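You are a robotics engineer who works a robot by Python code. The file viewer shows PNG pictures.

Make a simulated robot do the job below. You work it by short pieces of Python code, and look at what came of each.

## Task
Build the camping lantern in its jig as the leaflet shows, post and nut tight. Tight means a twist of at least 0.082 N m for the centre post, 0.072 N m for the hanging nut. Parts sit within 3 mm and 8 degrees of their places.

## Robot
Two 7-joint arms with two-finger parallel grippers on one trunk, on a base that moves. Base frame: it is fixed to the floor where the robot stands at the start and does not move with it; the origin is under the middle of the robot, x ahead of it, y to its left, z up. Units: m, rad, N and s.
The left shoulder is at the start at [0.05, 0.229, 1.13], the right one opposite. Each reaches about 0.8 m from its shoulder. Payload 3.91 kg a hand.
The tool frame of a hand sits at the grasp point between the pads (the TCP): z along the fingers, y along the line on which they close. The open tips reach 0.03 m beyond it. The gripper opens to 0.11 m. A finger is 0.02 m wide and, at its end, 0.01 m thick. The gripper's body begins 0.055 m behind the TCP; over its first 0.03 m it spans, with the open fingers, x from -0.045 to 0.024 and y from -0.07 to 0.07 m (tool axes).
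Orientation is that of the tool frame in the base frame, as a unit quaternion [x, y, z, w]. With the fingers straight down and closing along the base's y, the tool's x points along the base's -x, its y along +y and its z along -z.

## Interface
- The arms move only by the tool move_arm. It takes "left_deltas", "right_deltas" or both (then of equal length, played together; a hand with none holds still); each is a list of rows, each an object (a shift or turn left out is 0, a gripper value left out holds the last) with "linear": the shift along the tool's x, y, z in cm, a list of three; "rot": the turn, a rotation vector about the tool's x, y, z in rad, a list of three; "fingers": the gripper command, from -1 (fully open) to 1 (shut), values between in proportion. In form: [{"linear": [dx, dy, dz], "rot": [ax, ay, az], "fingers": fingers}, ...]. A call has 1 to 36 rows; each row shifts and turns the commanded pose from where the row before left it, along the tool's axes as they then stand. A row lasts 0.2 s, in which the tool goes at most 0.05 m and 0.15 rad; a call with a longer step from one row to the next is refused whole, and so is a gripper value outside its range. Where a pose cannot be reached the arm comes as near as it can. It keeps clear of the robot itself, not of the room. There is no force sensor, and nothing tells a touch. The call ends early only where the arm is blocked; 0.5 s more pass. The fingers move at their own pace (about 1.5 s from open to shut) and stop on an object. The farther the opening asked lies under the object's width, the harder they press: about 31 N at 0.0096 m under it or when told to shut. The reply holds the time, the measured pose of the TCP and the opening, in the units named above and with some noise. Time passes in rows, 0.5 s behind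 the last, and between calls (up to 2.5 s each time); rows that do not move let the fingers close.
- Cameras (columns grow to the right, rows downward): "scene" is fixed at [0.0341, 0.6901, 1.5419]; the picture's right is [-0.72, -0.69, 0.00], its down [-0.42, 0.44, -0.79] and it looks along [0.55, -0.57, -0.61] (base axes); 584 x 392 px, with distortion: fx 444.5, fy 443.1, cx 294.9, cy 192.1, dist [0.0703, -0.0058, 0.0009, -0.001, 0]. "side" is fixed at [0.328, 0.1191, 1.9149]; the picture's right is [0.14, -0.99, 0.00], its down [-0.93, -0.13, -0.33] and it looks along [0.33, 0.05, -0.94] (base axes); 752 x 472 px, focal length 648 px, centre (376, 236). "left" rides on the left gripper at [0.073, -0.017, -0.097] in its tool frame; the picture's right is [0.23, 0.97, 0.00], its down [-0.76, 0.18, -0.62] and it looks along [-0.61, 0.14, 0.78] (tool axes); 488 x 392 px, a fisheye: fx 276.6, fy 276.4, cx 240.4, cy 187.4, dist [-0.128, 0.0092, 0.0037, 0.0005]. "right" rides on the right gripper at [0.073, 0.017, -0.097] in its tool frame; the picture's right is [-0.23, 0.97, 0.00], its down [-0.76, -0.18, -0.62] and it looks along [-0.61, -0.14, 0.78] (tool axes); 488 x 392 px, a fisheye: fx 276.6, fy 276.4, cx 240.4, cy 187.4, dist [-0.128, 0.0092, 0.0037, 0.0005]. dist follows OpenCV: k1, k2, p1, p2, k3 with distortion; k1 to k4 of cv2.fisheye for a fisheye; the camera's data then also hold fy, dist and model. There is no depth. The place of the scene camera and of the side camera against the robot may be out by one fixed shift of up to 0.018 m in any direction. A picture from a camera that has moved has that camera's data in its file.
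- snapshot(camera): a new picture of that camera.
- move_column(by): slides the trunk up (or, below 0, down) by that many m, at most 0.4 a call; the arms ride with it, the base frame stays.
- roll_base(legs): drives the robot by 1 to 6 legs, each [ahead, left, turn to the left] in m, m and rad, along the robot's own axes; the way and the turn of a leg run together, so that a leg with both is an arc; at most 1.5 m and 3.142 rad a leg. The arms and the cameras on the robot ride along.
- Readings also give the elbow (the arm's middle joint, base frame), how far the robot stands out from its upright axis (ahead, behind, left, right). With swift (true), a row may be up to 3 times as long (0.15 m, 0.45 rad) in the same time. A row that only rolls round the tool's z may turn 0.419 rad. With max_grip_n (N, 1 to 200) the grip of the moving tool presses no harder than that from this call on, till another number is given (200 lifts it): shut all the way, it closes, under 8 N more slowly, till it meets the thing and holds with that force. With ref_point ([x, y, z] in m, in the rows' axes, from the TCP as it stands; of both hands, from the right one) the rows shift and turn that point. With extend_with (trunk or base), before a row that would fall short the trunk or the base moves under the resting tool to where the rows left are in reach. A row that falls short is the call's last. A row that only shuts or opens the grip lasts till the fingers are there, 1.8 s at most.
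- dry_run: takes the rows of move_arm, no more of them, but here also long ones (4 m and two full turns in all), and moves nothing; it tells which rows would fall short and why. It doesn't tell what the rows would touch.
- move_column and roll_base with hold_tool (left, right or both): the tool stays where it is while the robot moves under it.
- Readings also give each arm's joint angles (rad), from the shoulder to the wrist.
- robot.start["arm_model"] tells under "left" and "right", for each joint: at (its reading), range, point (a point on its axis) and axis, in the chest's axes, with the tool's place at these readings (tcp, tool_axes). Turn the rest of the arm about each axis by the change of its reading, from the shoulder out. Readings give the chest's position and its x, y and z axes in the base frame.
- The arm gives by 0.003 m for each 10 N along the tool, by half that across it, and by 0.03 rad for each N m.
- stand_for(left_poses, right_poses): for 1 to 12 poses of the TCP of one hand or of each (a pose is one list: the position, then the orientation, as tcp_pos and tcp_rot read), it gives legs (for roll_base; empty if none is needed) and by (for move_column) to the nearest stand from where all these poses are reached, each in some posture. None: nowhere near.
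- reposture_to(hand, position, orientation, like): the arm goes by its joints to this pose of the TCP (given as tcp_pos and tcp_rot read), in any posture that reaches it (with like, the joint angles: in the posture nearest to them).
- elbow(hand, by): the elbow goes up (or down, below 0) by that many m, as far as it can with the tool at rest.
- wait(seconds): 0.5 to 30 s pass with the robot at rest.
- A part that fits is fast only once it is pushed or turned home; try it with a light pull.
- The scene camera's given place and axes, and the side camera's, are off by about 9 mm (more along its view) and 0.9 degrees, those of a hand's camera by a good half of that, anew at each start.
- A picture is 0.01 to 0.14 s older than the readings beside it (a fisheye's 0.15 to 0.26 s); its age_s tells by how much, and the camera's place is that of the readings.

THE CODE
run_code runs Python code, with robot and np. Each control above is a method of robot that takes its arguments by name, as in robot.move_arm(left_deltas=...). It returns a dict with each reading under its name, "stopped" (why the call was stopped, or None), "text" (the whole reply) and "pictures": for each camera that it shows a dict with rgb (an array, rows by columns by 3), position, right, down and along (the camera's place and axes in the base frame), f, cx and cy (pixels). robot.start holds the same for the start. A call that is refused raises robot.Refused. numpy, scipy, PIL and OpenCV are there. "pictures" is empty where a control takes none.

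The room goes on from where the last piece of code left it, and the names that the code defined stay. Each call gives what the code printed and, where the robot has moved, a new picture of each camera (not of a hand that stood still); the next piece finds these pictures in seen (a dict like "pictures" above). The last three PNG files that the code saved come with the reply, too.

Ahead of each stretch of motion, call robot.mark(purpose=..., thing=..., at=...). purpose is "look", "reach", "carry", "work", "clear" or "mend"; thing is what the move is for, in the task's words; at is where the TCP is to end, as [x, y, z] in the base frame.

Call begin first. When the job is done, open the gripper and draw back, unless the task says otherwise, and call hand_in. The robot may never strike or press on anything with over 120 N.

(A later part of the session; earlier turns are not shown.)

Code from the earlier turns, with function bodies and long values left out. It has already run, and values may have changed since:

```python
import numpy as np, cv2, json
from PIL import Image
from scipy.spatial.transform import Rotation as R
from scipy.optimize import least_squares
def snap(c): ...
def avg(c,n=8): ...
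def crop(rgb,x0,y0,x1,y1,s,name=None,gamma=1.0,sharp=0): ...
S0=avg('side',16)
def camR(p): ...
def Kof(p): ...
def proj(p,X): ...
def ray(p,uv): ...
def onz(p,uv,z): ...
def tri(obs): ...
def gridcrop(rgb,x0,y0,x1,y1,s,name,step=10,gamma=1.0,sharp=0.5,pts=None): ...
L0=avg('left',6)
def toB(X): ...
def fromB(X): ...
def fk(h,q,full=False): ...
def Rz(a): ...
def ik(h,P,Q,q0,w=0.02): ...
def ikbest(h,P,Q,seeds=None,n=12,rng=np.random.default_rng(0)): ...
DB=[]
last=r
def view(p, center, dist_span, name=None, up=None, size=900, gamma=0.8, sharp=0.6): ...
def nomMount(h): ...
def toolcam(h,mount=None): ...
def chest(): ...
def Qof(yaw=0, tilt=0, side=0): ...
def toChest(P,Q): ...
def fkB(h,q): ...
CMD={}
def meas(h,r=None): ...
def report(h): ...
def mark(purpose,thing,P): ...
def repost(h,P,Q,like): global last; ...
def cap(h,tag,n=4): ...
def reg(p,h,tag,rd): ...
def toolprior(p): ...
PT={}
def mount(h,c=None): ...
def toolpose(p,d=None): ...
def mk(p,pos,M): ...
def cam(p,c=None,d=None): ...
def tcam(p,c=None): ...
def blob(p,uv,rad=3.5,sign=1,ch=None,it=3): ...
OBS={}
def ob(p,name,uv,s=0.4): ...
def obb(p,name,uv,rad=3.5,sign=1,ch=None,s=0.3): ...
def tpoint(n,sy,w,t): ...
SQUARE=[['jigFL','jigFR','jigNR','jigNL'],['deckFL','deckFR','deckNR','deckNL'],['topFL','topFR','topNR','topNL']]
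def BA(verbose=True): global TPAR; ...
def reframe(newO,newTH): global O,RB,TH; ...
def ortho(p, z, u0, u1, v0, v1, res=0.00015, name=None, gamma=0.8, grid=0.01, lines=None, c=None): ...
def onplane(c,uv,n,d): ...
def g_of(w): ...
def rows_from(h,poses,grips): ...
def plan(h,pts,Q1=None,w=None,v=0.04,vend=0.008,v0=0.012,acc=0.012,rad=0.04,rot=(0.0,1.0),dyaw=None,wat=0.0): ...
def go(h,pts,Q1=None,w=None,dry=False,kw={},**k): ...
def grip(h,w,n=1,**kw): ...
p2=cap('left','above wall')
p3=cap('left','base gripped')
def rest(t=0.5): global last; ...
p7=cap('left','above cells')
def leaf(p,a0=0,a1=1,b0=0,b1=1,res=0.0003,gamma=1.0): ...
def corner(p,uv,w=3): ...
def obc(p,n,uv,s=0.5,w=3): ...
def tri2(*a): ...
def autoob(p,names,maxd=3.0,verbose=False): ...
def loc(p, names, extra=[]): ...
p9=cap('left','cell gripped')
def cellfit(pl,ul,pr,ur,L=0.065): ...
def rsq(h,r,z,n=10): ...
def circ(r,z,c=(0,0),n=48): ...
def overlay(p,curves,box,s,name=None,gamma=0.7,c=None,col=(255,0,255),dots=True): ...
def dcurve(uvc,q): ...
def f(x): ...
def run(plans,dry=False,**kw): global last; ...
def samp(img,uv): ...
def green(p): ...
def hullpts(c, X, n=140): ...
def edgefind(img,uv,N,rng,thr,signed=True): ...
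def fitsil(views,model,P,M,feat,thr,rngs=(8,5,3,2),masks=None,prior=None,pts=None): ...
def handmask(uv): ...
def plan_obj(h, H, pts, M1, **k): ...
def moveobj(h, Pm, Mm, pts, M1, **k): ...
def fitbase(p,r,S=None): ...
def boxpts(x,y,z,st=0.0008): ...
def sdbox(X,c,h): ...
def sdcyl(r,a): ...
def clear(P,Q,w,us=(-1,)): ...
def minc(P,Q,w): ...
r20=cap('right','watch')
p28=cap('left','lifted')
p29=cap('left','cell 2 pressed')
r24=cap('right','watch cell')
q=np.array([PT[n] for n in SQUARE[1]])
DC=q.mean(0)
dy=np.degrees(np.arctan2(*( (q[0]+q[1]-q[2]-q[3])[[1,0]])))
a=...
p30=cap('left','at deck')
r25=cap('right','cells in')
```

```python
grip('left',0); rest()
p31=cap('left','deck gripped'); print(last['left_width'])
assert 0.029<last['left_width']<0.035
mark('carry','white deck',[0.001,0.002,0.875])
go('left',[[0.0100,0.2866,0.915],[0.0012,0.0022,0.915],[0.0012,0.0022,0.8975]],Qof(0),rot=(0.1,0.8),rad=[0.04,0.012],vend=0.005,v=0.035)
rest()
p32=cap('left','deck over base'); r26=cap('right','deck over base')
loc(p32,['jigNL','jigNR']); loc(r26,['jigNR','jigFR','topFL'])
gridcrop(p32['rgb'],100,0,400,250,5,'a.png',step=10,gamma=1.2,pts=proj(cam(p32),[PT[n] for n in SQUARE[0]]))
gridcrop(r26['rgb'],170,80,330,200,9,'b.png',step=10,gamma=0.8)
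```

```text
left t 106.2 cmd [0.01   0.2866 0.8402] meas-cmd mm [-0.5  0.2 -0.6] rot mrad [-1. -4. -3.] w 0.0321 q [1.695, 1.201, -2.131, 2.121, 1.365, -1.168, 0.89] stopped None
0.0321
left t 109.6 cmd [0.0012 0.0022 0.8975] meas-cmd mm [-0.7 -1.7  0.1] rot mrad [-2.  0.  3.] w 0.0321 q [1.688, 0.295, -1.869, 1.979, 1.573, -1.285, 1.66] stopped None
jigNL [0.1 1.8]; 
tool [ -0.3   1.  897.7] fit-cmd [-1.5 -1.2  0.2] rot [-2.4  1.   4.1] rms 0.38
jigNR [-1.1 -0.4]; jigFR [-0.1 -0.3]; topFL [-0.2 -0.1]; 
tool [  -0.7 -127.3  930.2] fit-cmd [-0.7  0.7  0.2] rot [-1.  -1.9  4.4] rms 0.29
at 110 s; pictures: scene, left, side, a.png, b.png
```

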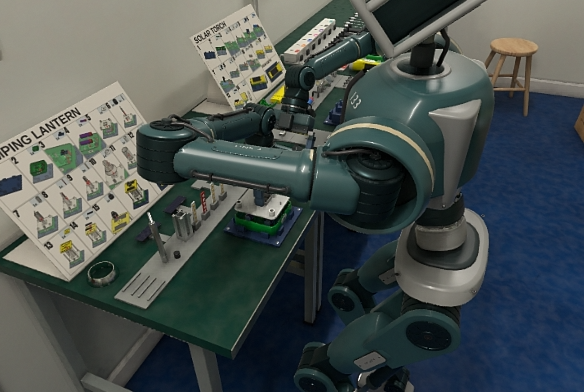

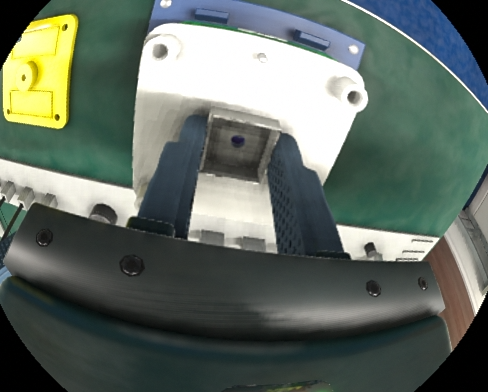

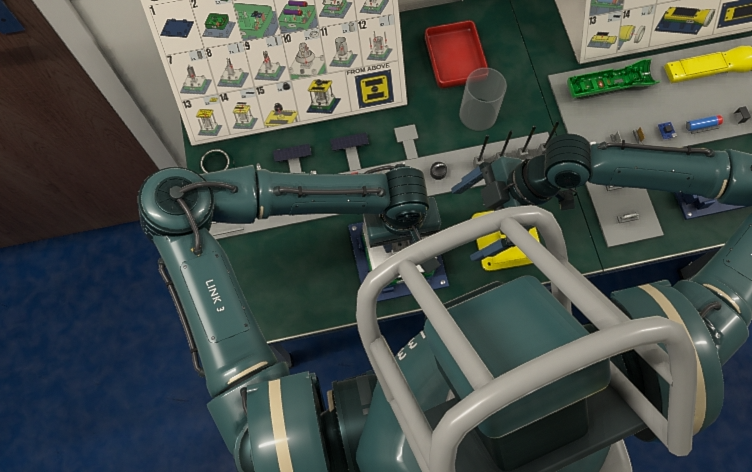

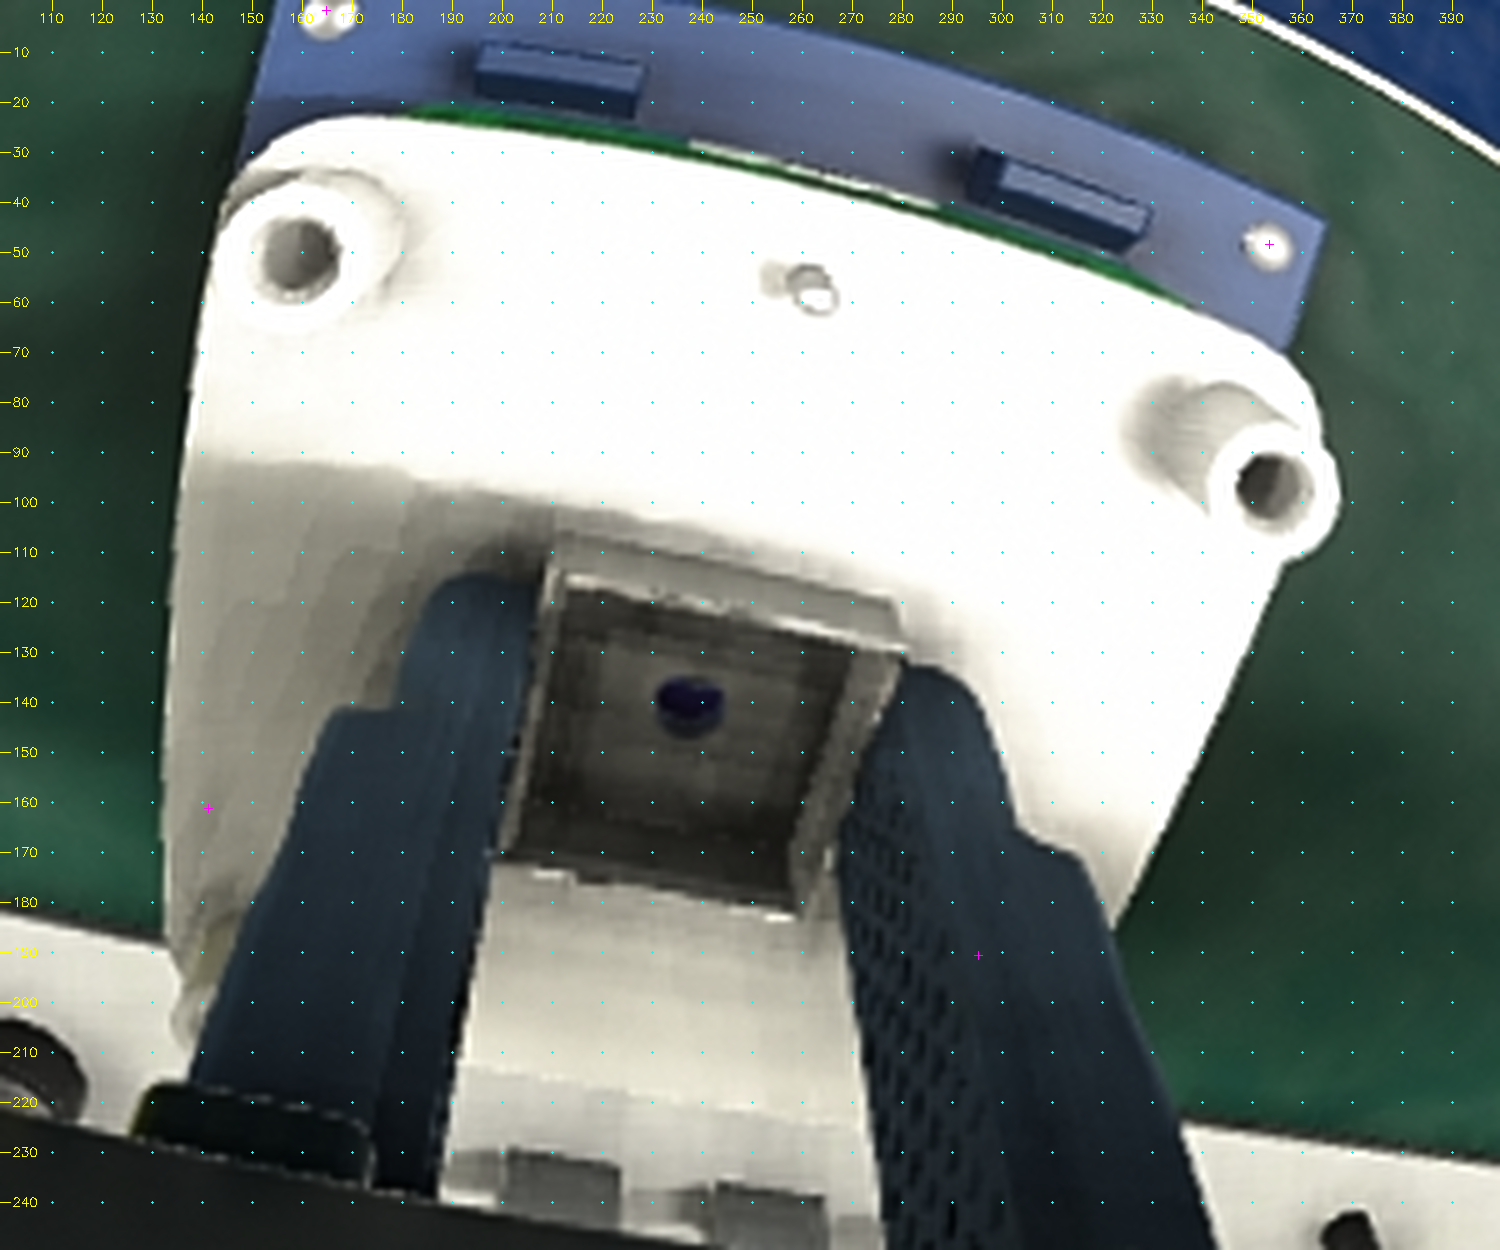

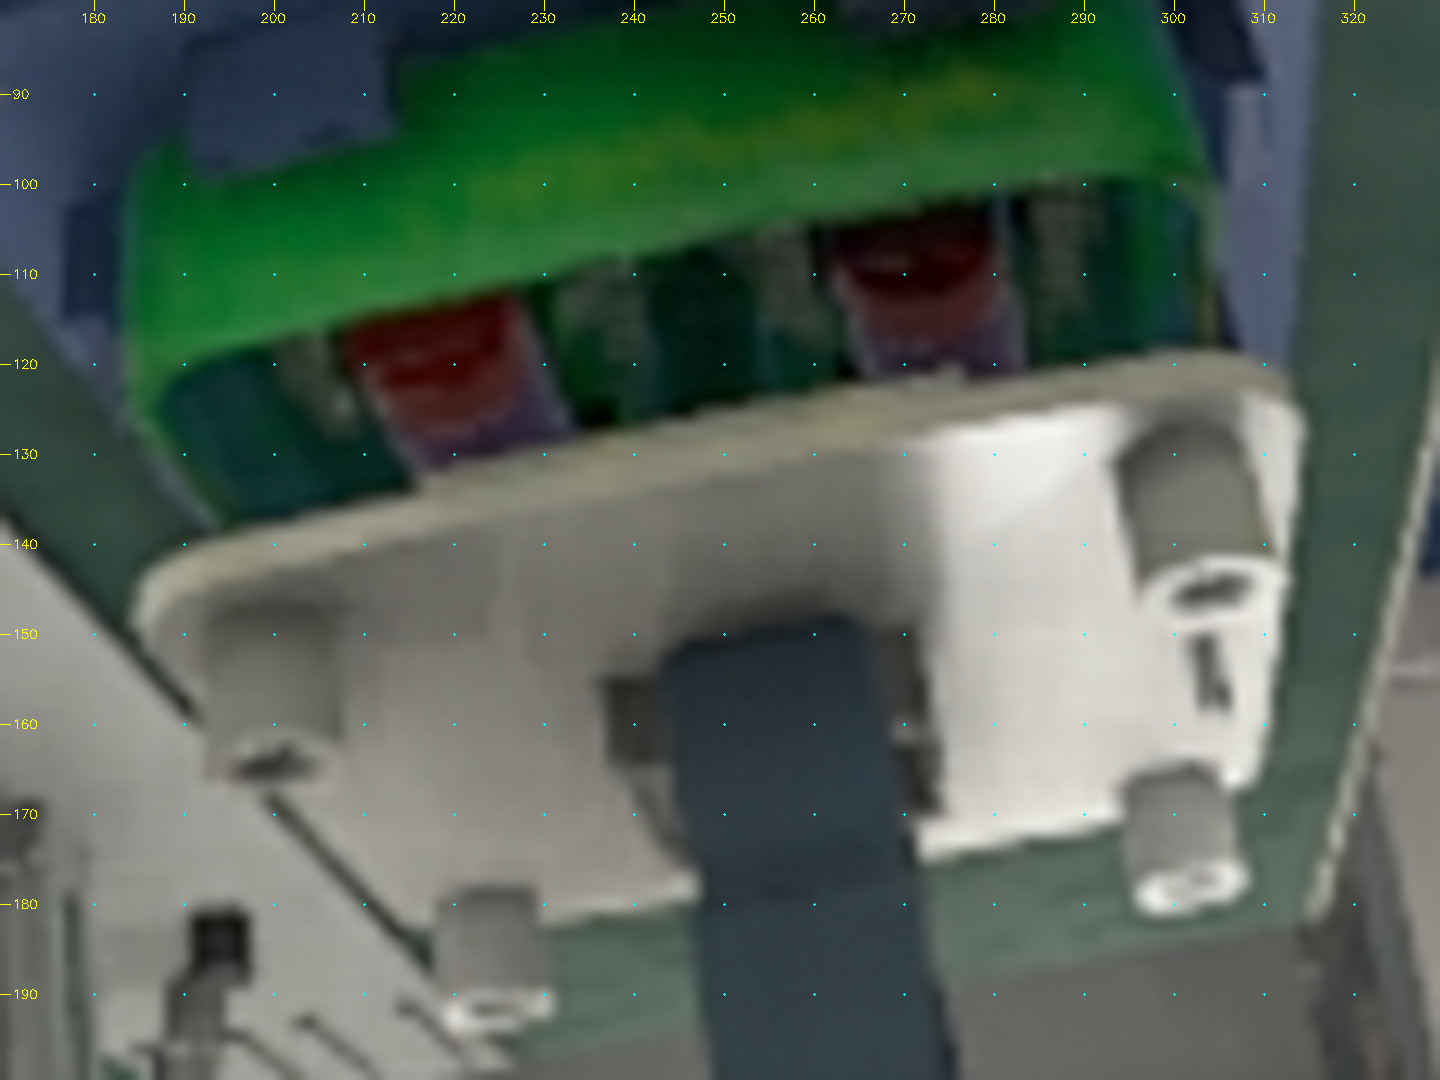

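```python
def fitpts(obs,P,M,prior=None):
    def f(x):
        M2=R.from_rotvec(x[3:]).as_matrix()@M
        return np.concatenate([(proj(cam(p),M2@np.array(l)+P+x[:3])[0]-u)/s for p,l,u,s in obs]+[x/(prior if prior is not None else np.r_[[0.02]*3,[0.1]*3])])
    s=least_squares(f,np.zeros(6),x_scale=[1e-3]*3+[1e-2]*3); P=P+s.x[:3]; M=R.from_rotvec(s.x[3:]).as_matrix()@M
    print('P',np.round(P*1e3,2),'rot deg',np.round(np.degrees(R.from_matrix(M).as_rotvec()),2),'res',np.round(s.fun[:-6],1)); return P,M
a=0.0431; DL=dict(FL=[a,a,.0135],FR=[a,-a,.0135],NR=[-a,-a,.0135],NL=[-a,a,.0135],C=[0,0,0])
ob(p32,'jigNL',(353.2,48.7),0.4); ob(p32,'jigNR',(165.2,2.2),0.6); OBS[(p32['id'],'jigNL')]=(np.array([353.2,48.7]),0.4)
def loc0(p,names=[]): return loc(p,names)
loc(p32,['topFL','topNL','topC','topFR','topNR'])
Pd,Md=fitpts([(p32,DL['NR'],(159.3,51.5),.5),(p32,DL['NL'],(354.6,98),.5),(p32,DL['C'],(237.3,141),.5),(r26,DL['NR'],(304.3,145),.5),(r26,DL['FR'],(199.8,164.3),.5),(r26,DL['NL'],(302,178),.5),(r26,DL['FL'],(224.7,191.7),.5)],np.array([0,0,0.865]),np.eye(3))
loc(r25,['jigNR','jigFR','topFL']); loc(p28,['jigFL']); 
tri2((r25,(253.3,149.2)),(p29,(180.2,151.6)),(p28,(173.3,138)))
print(onz(cam(p29),[(147.5,57.3),(255.7,75)],0.8355)*1e3)
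```

```text
topFL [0.6 0.6]; topNL [0.8 0.3]; topC [0.7 0.5]; topFR [0.5 0.8]; topNR [ 0.  -1.3]; 
tool [ -0.5   0.7 898.1] fit-cmd [-1.7 -1.5  0.6] rot [-2.5  1.4  3.2] rms 0.49
P [  0.52   0.63 867.56] rot deg [0.17 0.02 0.36] res [-1.7 -1.1  0.7  0.8  1.   1.  -1.1 -0.6  1.3  0.  -1.  -1.2  0.6 -1. ]
jigNR [-1.3 -0.2]; jigFR [-0.2 -0.2]; topFL [-0.2  0.2]; 
tool [  -0.8 -127.4  930.3] fit-cmd [-0.8  0.6  0.3] rot [-0.3 -2.5  3.6] rms 0.31
jigFL [ 1.4 -1. ]; 
tool [ 39.3   7.2 877. ] fit-cmd [-0.1 -1.  -0.1] rot [-0.1 -3.5  4.8] rms 0.29
[  1.9   2.3 856.4] [array([ 0. , -0.1]), array([ 1. , -0.6]), array([-0.9,  0.4])]
[[-24.332   37.1347 835.5   ]
 [ 26.7675  37.047  835.5   ]]
at 110 s; pictures: none, as the robot has not moved
```

```python
P=CMD['left'][0]+[0.0009,0.0009,0]
go('left',[P-[0,0,0.002],P-[0,0,0.0125]],Qof(-0.3),v=0.003,v0=0.003,vend=0.002,rad=0.001,rot=(0,0.3))
rest()
p33=cap('left','deck on stud'); r27=cap('right','deck on stud')
loc(p33,['jigNL','jigNR','topFL','topNL','topC','topFR'])
gridcrop(p33['rgb'],190,95,300,195,9,'a.png',step=10,gamma=0.7)
gridcrop(r27['rgb'],170,80,330,200,9,'b.png',step=10,gamma=0.8)
```

```text
left t 111.2 cmd [0.0021 0.0031 0.885 ] meas-cmd mm [-1.6 -1.1  0.9] rot mrad [ 0.  0. -0.] w 0.0321 q [1.667, 0.298, -1.887, 1.974, 1.543, -1.269, 1.648] stopped None
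jigNL [-0.9 -0.1]; topFL [0.7 0.5]; topNL [0.9 0.4]; topC [0.9 0.5]; 
tool [  0.8   2.6 886. ] fit-cmd [-1.3 -0.5  1. ] rot [-0.9  1.1  0.6] rms 0.27
at 112 s; pictures: scene, left, side, a.png, b.png
```

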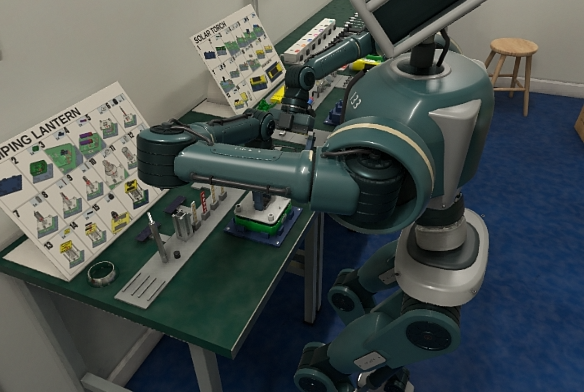

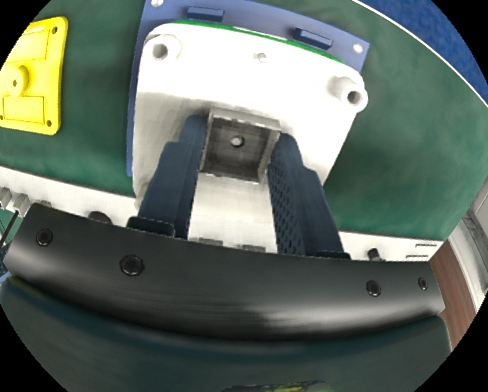

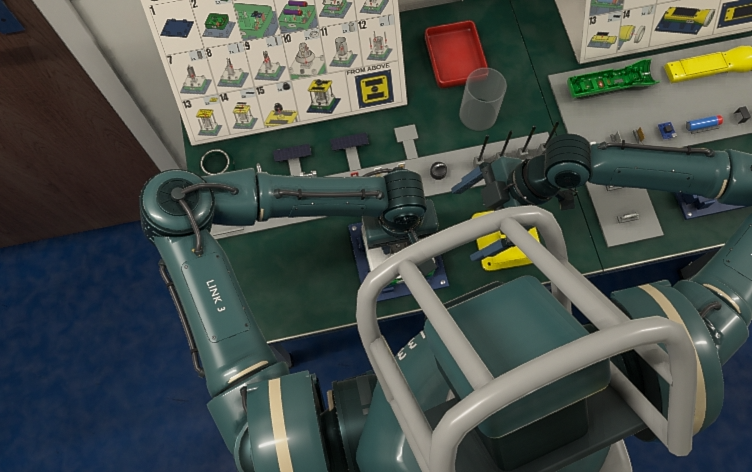

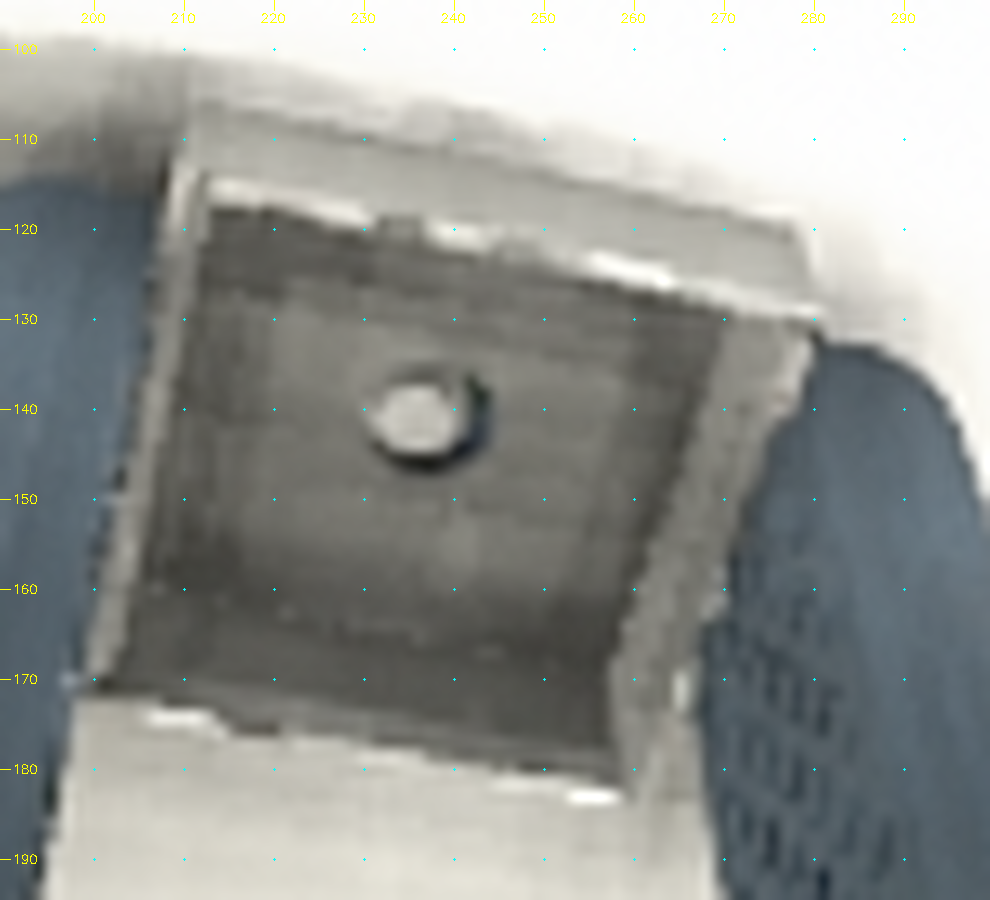

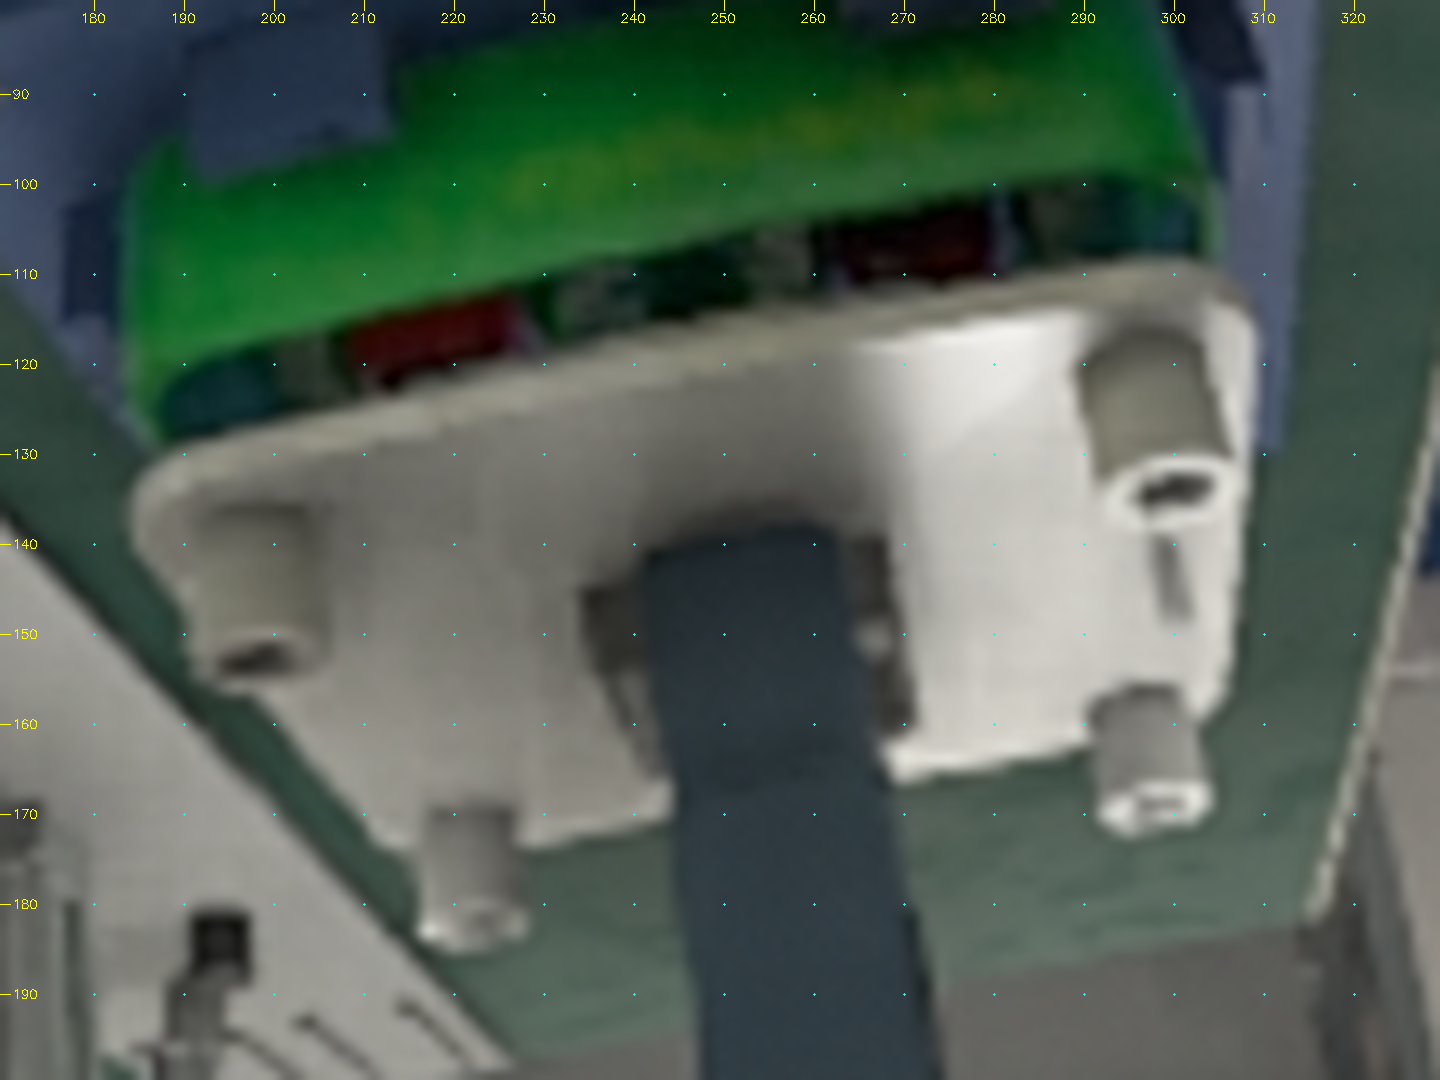

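```python
p26=cap('left','deck over base'); r26=cap('right','deck over base')
crop(p26['rgb'],0,0,488,392,2,'a.png',0.7,0.5); crop(r26['rgb'],120,20,380,260,4,'b.png',0.7,0.5)
report('left'); report('right')
print(DL)
```

```text
left t 111.7 cmd [0.0021 0.0031 0.885 ] meas-cmd mm [-1.6 -1.   0.6] rot mrad [ 0.  0. -0.] w 0.0321 q [1.665, 0.298, -1.888, 1.974, 1.543, -1.269, 1.648] stopped None
right t 111.7 cmd [ 0.    -0.128  0.93 ] meas-cmd mm [ 0.1  2.1 -1.6] rot mrad [-0. -3.  5.] w 0.1103 q [1.414, 1.079, -1.614, 2.262, 1.66, -0.918, -0.473] stopped None
{'FL': [0.0431, 0.0431, 0.0135], 'FR': [0.0431, -0.0431, 0.0135], 'NR': [-0.0431, -0.0431, 0.0135], 'NL': [-0.0431, 0.0431, 0.0135], 'C': [0, 0, 0]}
at 112 s; pictures: a.png, b.png
```

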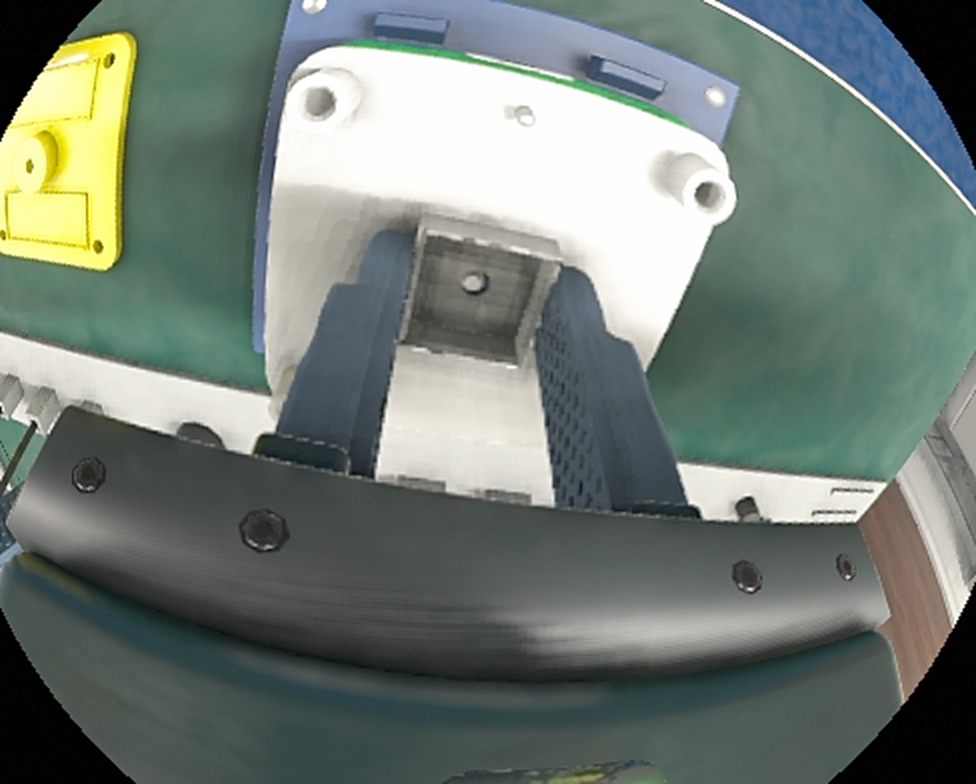

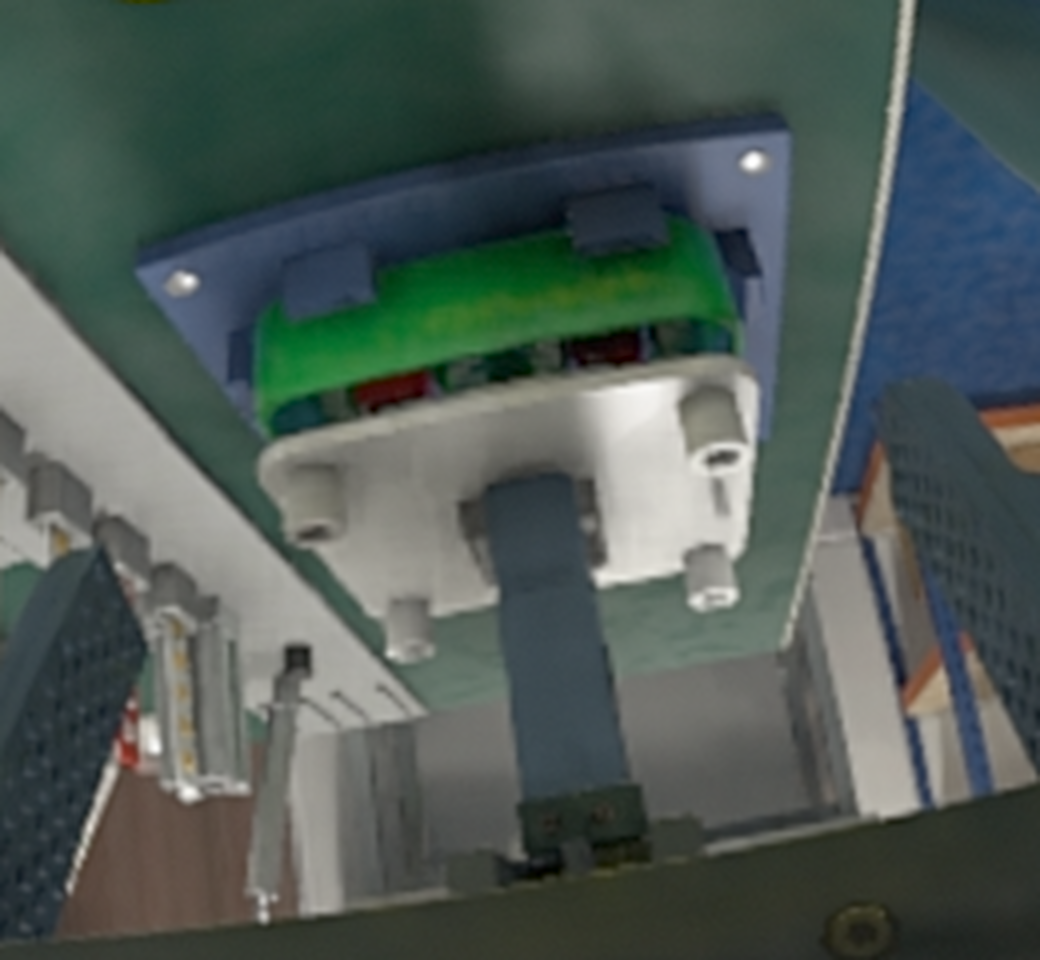

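```python
mark('carry','white deck',[0.0021,0.0027,0.871])
go('left',[[0.0021,0.0027,0.871]],Qof(-0.3),v=0.005,v0=0.004,vend=0.002)
rest(0.5); report('left')
p27=cap('left','deck seated'); r27=cap('right','deck seated')
Pp,Qp=loc(p27,['jigNL','jigNR','topFL','topNL','topC'])
crop(p27['rgb'],100,0,400,240,3,'a.png',0.8,0.5); crop(r27['rgb'],150,30,350,200,5,'b.png',0.7,0.5)
```

```text
left t 112.6 cmd [0.0021 0.0027 0.871 ] meas-cmd mm [0.2 0.2 3.1] rot mrad [-3. -4.  2.] w 0.0321 q [1.642, 0.293, -1.904, 1.965, 1.511, -1.255, 1.653] stopped None
left t 113.1 cmd [0.0021 0.0027 0.871 ] meas-cmd mm [0.2 0.2 3.1] rot mrad [-3. -4.  2.] w 0.0321 q [1.644, 0.293, -1.904, 1.965, 1.511, -1.255, 1.653] stopped None
jigNL [-1.9  1.1]; topFL [1.5 0.7]; topNL [1.7 1.1]; topC [1.8 0.8]; 
tool [  0.9   2.7 874.6] fit-cmd [-1.2 -0.   3.6] rot [-2.7 -2.5  0.5] rms 0.33
at 113 s; pictures: scene, left, side, a.png, b.png
```

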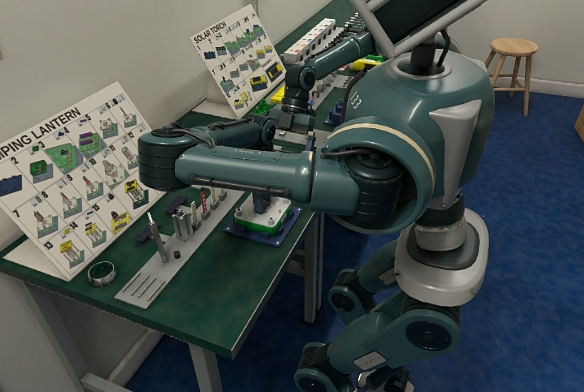

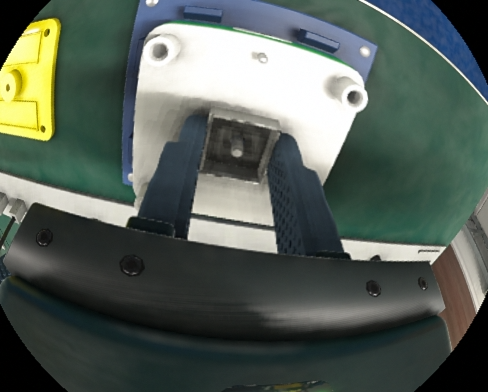

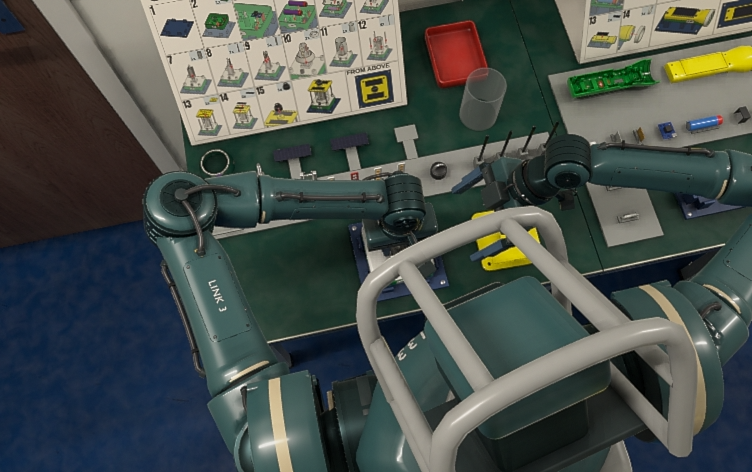

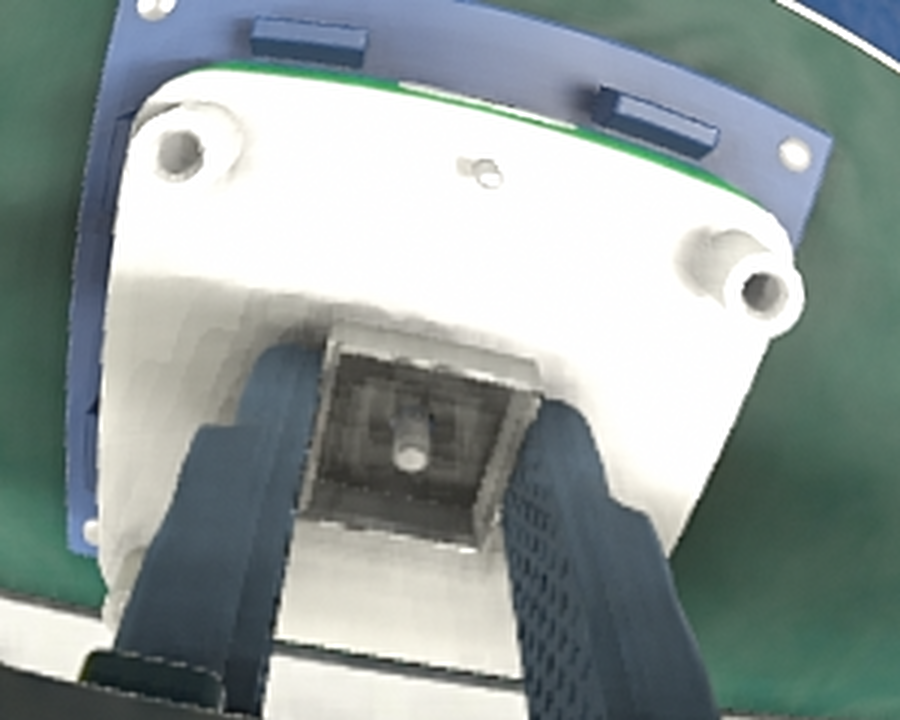

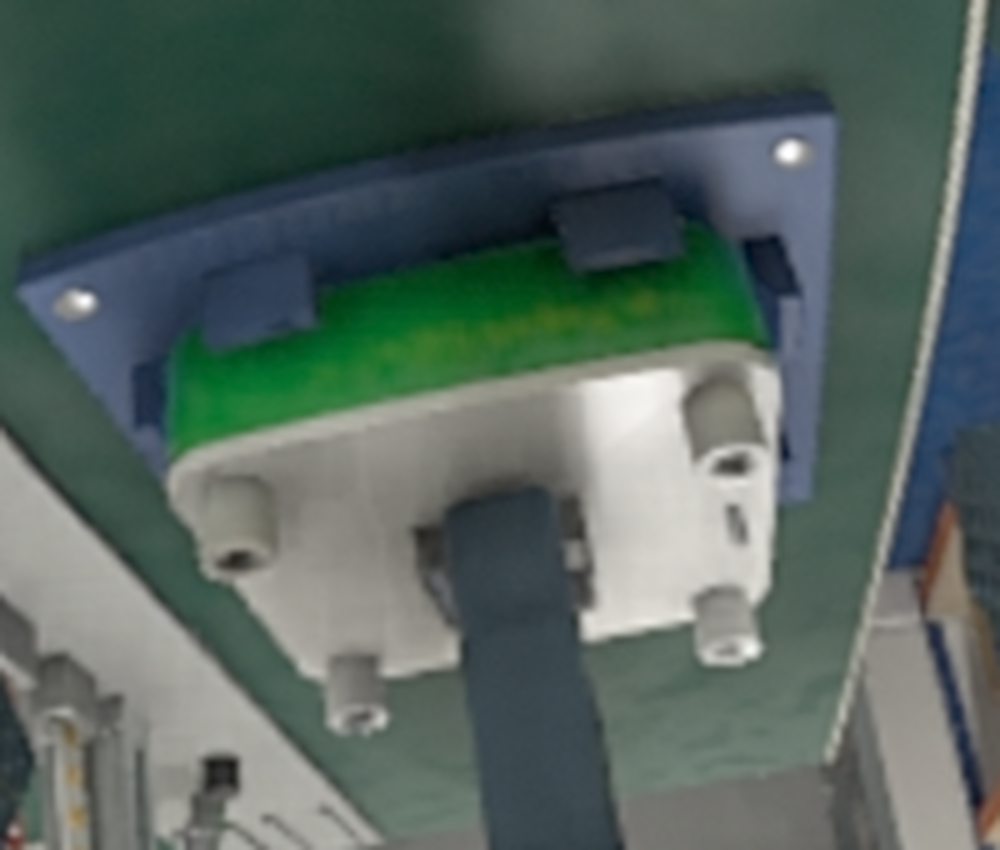

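```python
def px(x,y,s,x0,y0): return np.array([(x+.5)/s-.5+x0,(y+.5)/s-.5+y0])
loc(r27,['jigNR','jigFR'])
obs=[]
for p,n,uv in [(p27,'NR',px(180,153,3,100,0)),(p27,'NL',px(763,291,3,100,0)),(r27,'NR',px(735,463,5,150,30)),(r27,'FR',px(235,558,5,150,30)),(r27,'FL',px(358,716,5,150,30)),(r27,'NL',px(727,649,5,150,30))]:
    obs.append((p,DL[n],uv,0.5))
Pd,Md=fitpts(obs,np.array([0.0015,0.0018,0.8443]),np.eye(3))
tri2((p27,px(180,153,3,100,0)),(r27,px(735,463,5,150,30)))
tri2((p27,px(763,291,3,100,0)),(r27,px(727,649,5,150,30)))
tri2((p27,px(488,174,3,100,0)),(r27,px(739,540,5,150,30)))
print(onz(cam(p27),px(410,457,3,100,0),0.8564))
```

```text
jigNR [-1.3 -0.2]; jigFR [-0.  -0.1]; 
tool [  -1.1 -127.3  930.1] fit-cmd [-1.1  0.7  0.1] rot [-0.3 -2.6  3.4] rms 0.39
P [  1.97   2.67 843.94] rot deg [-0.37 -0.6  -0.12] res [-1.4 -0.   1.3  2.  -1.3 -1.3  2.7  0.5  0.6 -1.   0.9 -2.6]
[-41.6 -39.8 857.8] [array([ 0. , -0.4]), array([-0.2,  0.1])]
[-41.   44.9 858.2] [array([-0.1,  1.8]), array([ 0.6, -0.4])]
[-44.4   2.  852.3] [array([-0.,  1.]), array([ 0.4, -0.2])]
[[0.0008 0.0017 0.8564]]
at 113 s; pictures: none, as the robot has not moved
```

```python
S3=reg(avg('side',6),'side','deck on',None); C3=reg(avg('scene',8),'scene','deck on',None)
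for i,p in enumerate(DB):
    if p['hand'] in('left','right'):
        uv=proj(cam(p),np.array([[0.127,0.191,0.812]]))[0]
        d=np.linalg.norm(cam(p)['position']-np.array([0.127,0.191,0.812])) 
        print(i,p['hand'],p.get('tag'),np.round(uv),round(d,3))
```

```text
0 left stand [170. 154.] 0.393
1 right stand [474. 126.] 0.704
2 left hover base [207. 194.] 0.34
5 left start [238. 271.] 0.584
6 right start [481. 193.] 0.941
7 left above wall [189. 258.] 0.274
8 left base gripped [186. 291.] 0.251
9 left base over jig [339. 268.] 0.286
10 right base over jig [474. 126.] 0.704
11 left base over jig 2 [339. 267.] 0.285
12 left base down [343. 281.] 0.275
13 left above cells [213. 215.] 0.249
14 right on way to switch [432.  24.] 0.375
15 right above switch [492.   7.] 0.29
16 right switch gripped [508.  10.] 0.277
17 right switch over pocket [455. 206.] 0.325
18 right switch at pocket [459. 212.] 0.318
19 right switch pressed [462. 216.] 0.314
20 left above cells 2 [213. 215.] 0.249
21 left cell gripped [212. 268.] 0.208
22 right watch [195. 183.] 0.486
23 left cell gripped 2 [213. 265.] 0.21
24 left cell over cradle [455.  -6.] 0.265
25 right watch cell [195. 184.] 0.486
26 left cell pressed [456.  -6.] 0.261
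27 right watch cell [194. 183.] 0.486
28 left cell past boss [464.  -3.] 0.257
29 right watch cell [195. 184.] 0.486
30 left cell seated [470.  -1.] 0.253
31 right watch cell [195. 184.] 0.486
32 left above cell 2 [245. 204.] 0.254
33 right watch [194. 183.] 0.486
36 left mishap [245. 204.] 0.254
37 right mishap [194. 183.] 0.486
38 left mishap 2 [304. 209.] 0.299
39 right mishap 2 [210. 190.] 0.579
42 left base back [409.  94.] 0.335
43 right base back [210. 190.] 0.579
45 left base back 2 [412.  98.] 0.334
46 right base back 2 [210. 190.] 0.579
47 left base in [419.  98.] 0.328
48 right base in [210. 190.] 0.579
49 left untwisted [390.  17.] 0.319
50 right untwisted [209. 189.] 0.579
51 left out [383.  16.] 0.335
52 right out [210. 189.] 0.579
53 left above cell 2 [162. 206.] 0.214
54 right watch [194. 183.] 0.486
55 left cell 2 gripped [158. 238.] 0.195
56 left cell 2 over cradle [451. -32.] 0.218
57 right watch cell [194. 183.] 0.486
58 left cell 2 low [460. -35.] 0.204
59 left cell 2 released [459. -37.] 0.204
60 right watch cell [194. 183.] 0.486
61 right watch cell [194. 184.] 0.486
62 left lifted [444. -38.] 0.214
63 left cell 2 pressed [438. -42.] 0.223
64 right watch cell [194. 183.] 0.485
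65 left at deck [ 99. 253.] 0.234
66 right cells in [194. 183.] 0.485
67 left deck gripped [ 99. 253.] 0.233
68 left deck over base [369. 249.] 0.332
69 right deck over base [194. 183.] 0.485
70 left deck on stud [372. 255.] 0.324
71 right deck on stud [194. 184.] 0.485
72 left deck over base [372. 255.] 0.323
73 right deck over base [194. 184.] 0.485
74 left deck seated [375. 262.] 0.318
75 right deck seated [194. 183.] 0.485
at 113 s; pictures: none, as the robot has not moved
```

```python
def tile(ims,name,cols=None):
    cols=cols or len(ims); H=max(i.shape[0] for i in ims); W=max(i.shape[1] for i in ims); rows=(len(ims)+cols-1)//cols
    T=np.zeros((H*rows,W*cols,3),np.uint8)
    for k,i in enumerate(ims): T[(k//cols)*H:(k//cols)*H+i.shape[0],(k%cols)*W:(k%cols)*W+i.shape[1]]=i
    Image.fromarray(T).save(name)
def look(p,X,span=0.06,size=450,gamma=0.7,curves=[],up=None,sharp=0.6):
    # upright virtual view aimed at the bench point X
    c=cam(p); X=np.array(X,float); z=X-c['position']; L=np.linalg.norm(z); z/=L
    up=np.array([0,0,1.]) if up is None else np.array(up,float)
    x=np.cross(z,up); x/=np.linalg.norm(x); y=np.cross(z,x)
    g=(np.arange(size)-size/2)/size*span
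    G=X+g[None,:,None]*x+g[:,None,None]*y
    uv=proj(c,G.reshape(-1,3)).reshape(size,size,2).astype(np.float32)
    src=np.asarray(p['rgb'],np.float32); src=src+sharp*(src-cv2.GaussianBlur(src,(0,0),0.9))
    a=cv2.remap(src,uv[...,0],uv[...,1],cv2.INTER_LANCZOS4); a=(255*(np.clip(a,0,255)/255)**gamma).astype(np.uint8).copy()
    for C in curves:
        D=np.atleast_2d(C)-c['position']; t=L/(D@z); q=np.c_[(D@x)*t,(D@y)*t]/span*size+size/2
        for k in q:
            if np.all(np.abs(k)<5000): cv2.circle(a,(int(round(k[0]*4)),int(round(k[1]*4))),4,(255,0,255),-1,cv2.LINE_AA,2)
    look.last=lambda px_,py_: proj(c,(X+(px_-size/2)/size*span*x+(py_-size/2)/size*span*y)[None])[0]
    return a
K=[0.127,0.191,0.812]
tile([look(DB[i],K,0.09) for i in (53,55,65,20,38,2)],'a.png',3)
Image.fromarray(leaf(DB[0])).save('b.png') if False else None
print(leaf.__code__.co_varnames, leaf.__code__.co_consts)
```

```text
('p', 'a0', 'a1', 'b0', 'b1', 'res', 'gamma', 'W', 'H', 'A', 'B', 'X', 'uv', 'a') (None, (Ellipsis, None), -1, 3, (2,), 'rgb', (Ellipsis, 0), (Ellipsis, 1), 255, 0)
at 113 s; pictures: a.png
```

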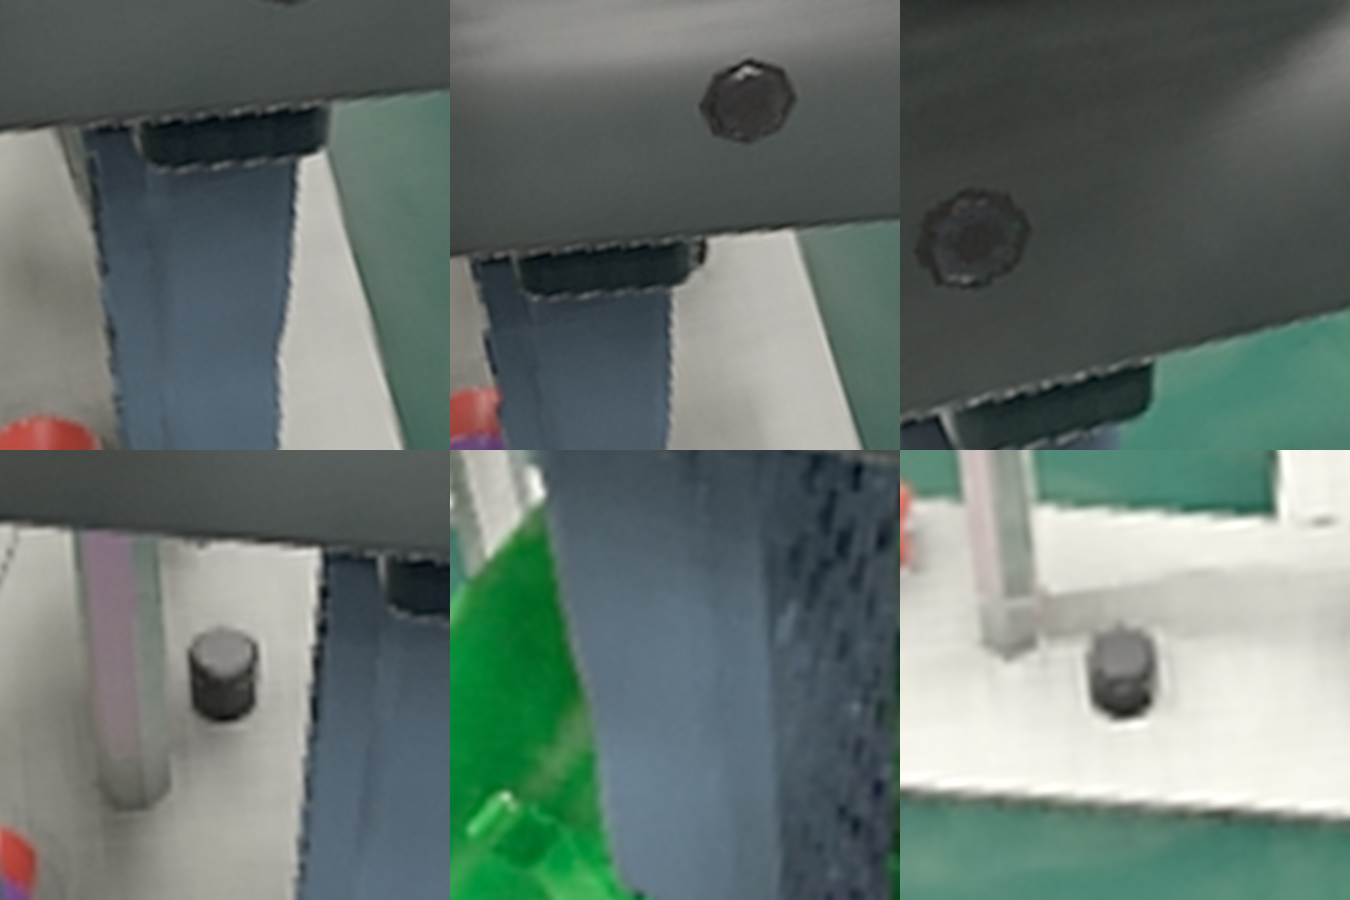

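```python
def seg(A,B,n=30): return np.linspace(np.array(A,float),np.array(B,float),n)
cur=[seg([0.142,0.216,0.8045],[0.142,0.216,0.93],25),circ(0.006,0.8045,(0.127,0.191),20)]
ids=[0,2,13,20,32,36,42,49,51,34,35,76]
for i in ids: print(i,DB[i]['hand'],DB[i].get('tag'),np.round(cam(DB[i])['position'],3))
tile([look(DB[i],[0.135,0.205,0.83],0.16,360,curves=cur) for i in ids],'a.png',4)
```

```text
0 left stand [-0.089  0.237  1.137]
2 left hover base [-0.093  0.174  1.07 ]
13 left above cells [0.107 0.365 0.989]
20 left above cells 2 [0.107 0.365 0.99 ]
32 left above cell 2 [0.105 0.357 1.003]
36 left mishap [0.105 0.357 1.003]
42 left base back [-0.076 -0.016  0.98 ]
49 left untwisted [-0.081 -0.005  0.955]
51 left out [-0.085 -0.013  0.971]
34 side mishap [-0.335  0.103  1.912]
35 scene mishap [-0.409  0.746  1.54 ]
76 side deck on [-0.335  0.103  1.912]
at 113 s; pictures: a.png
```

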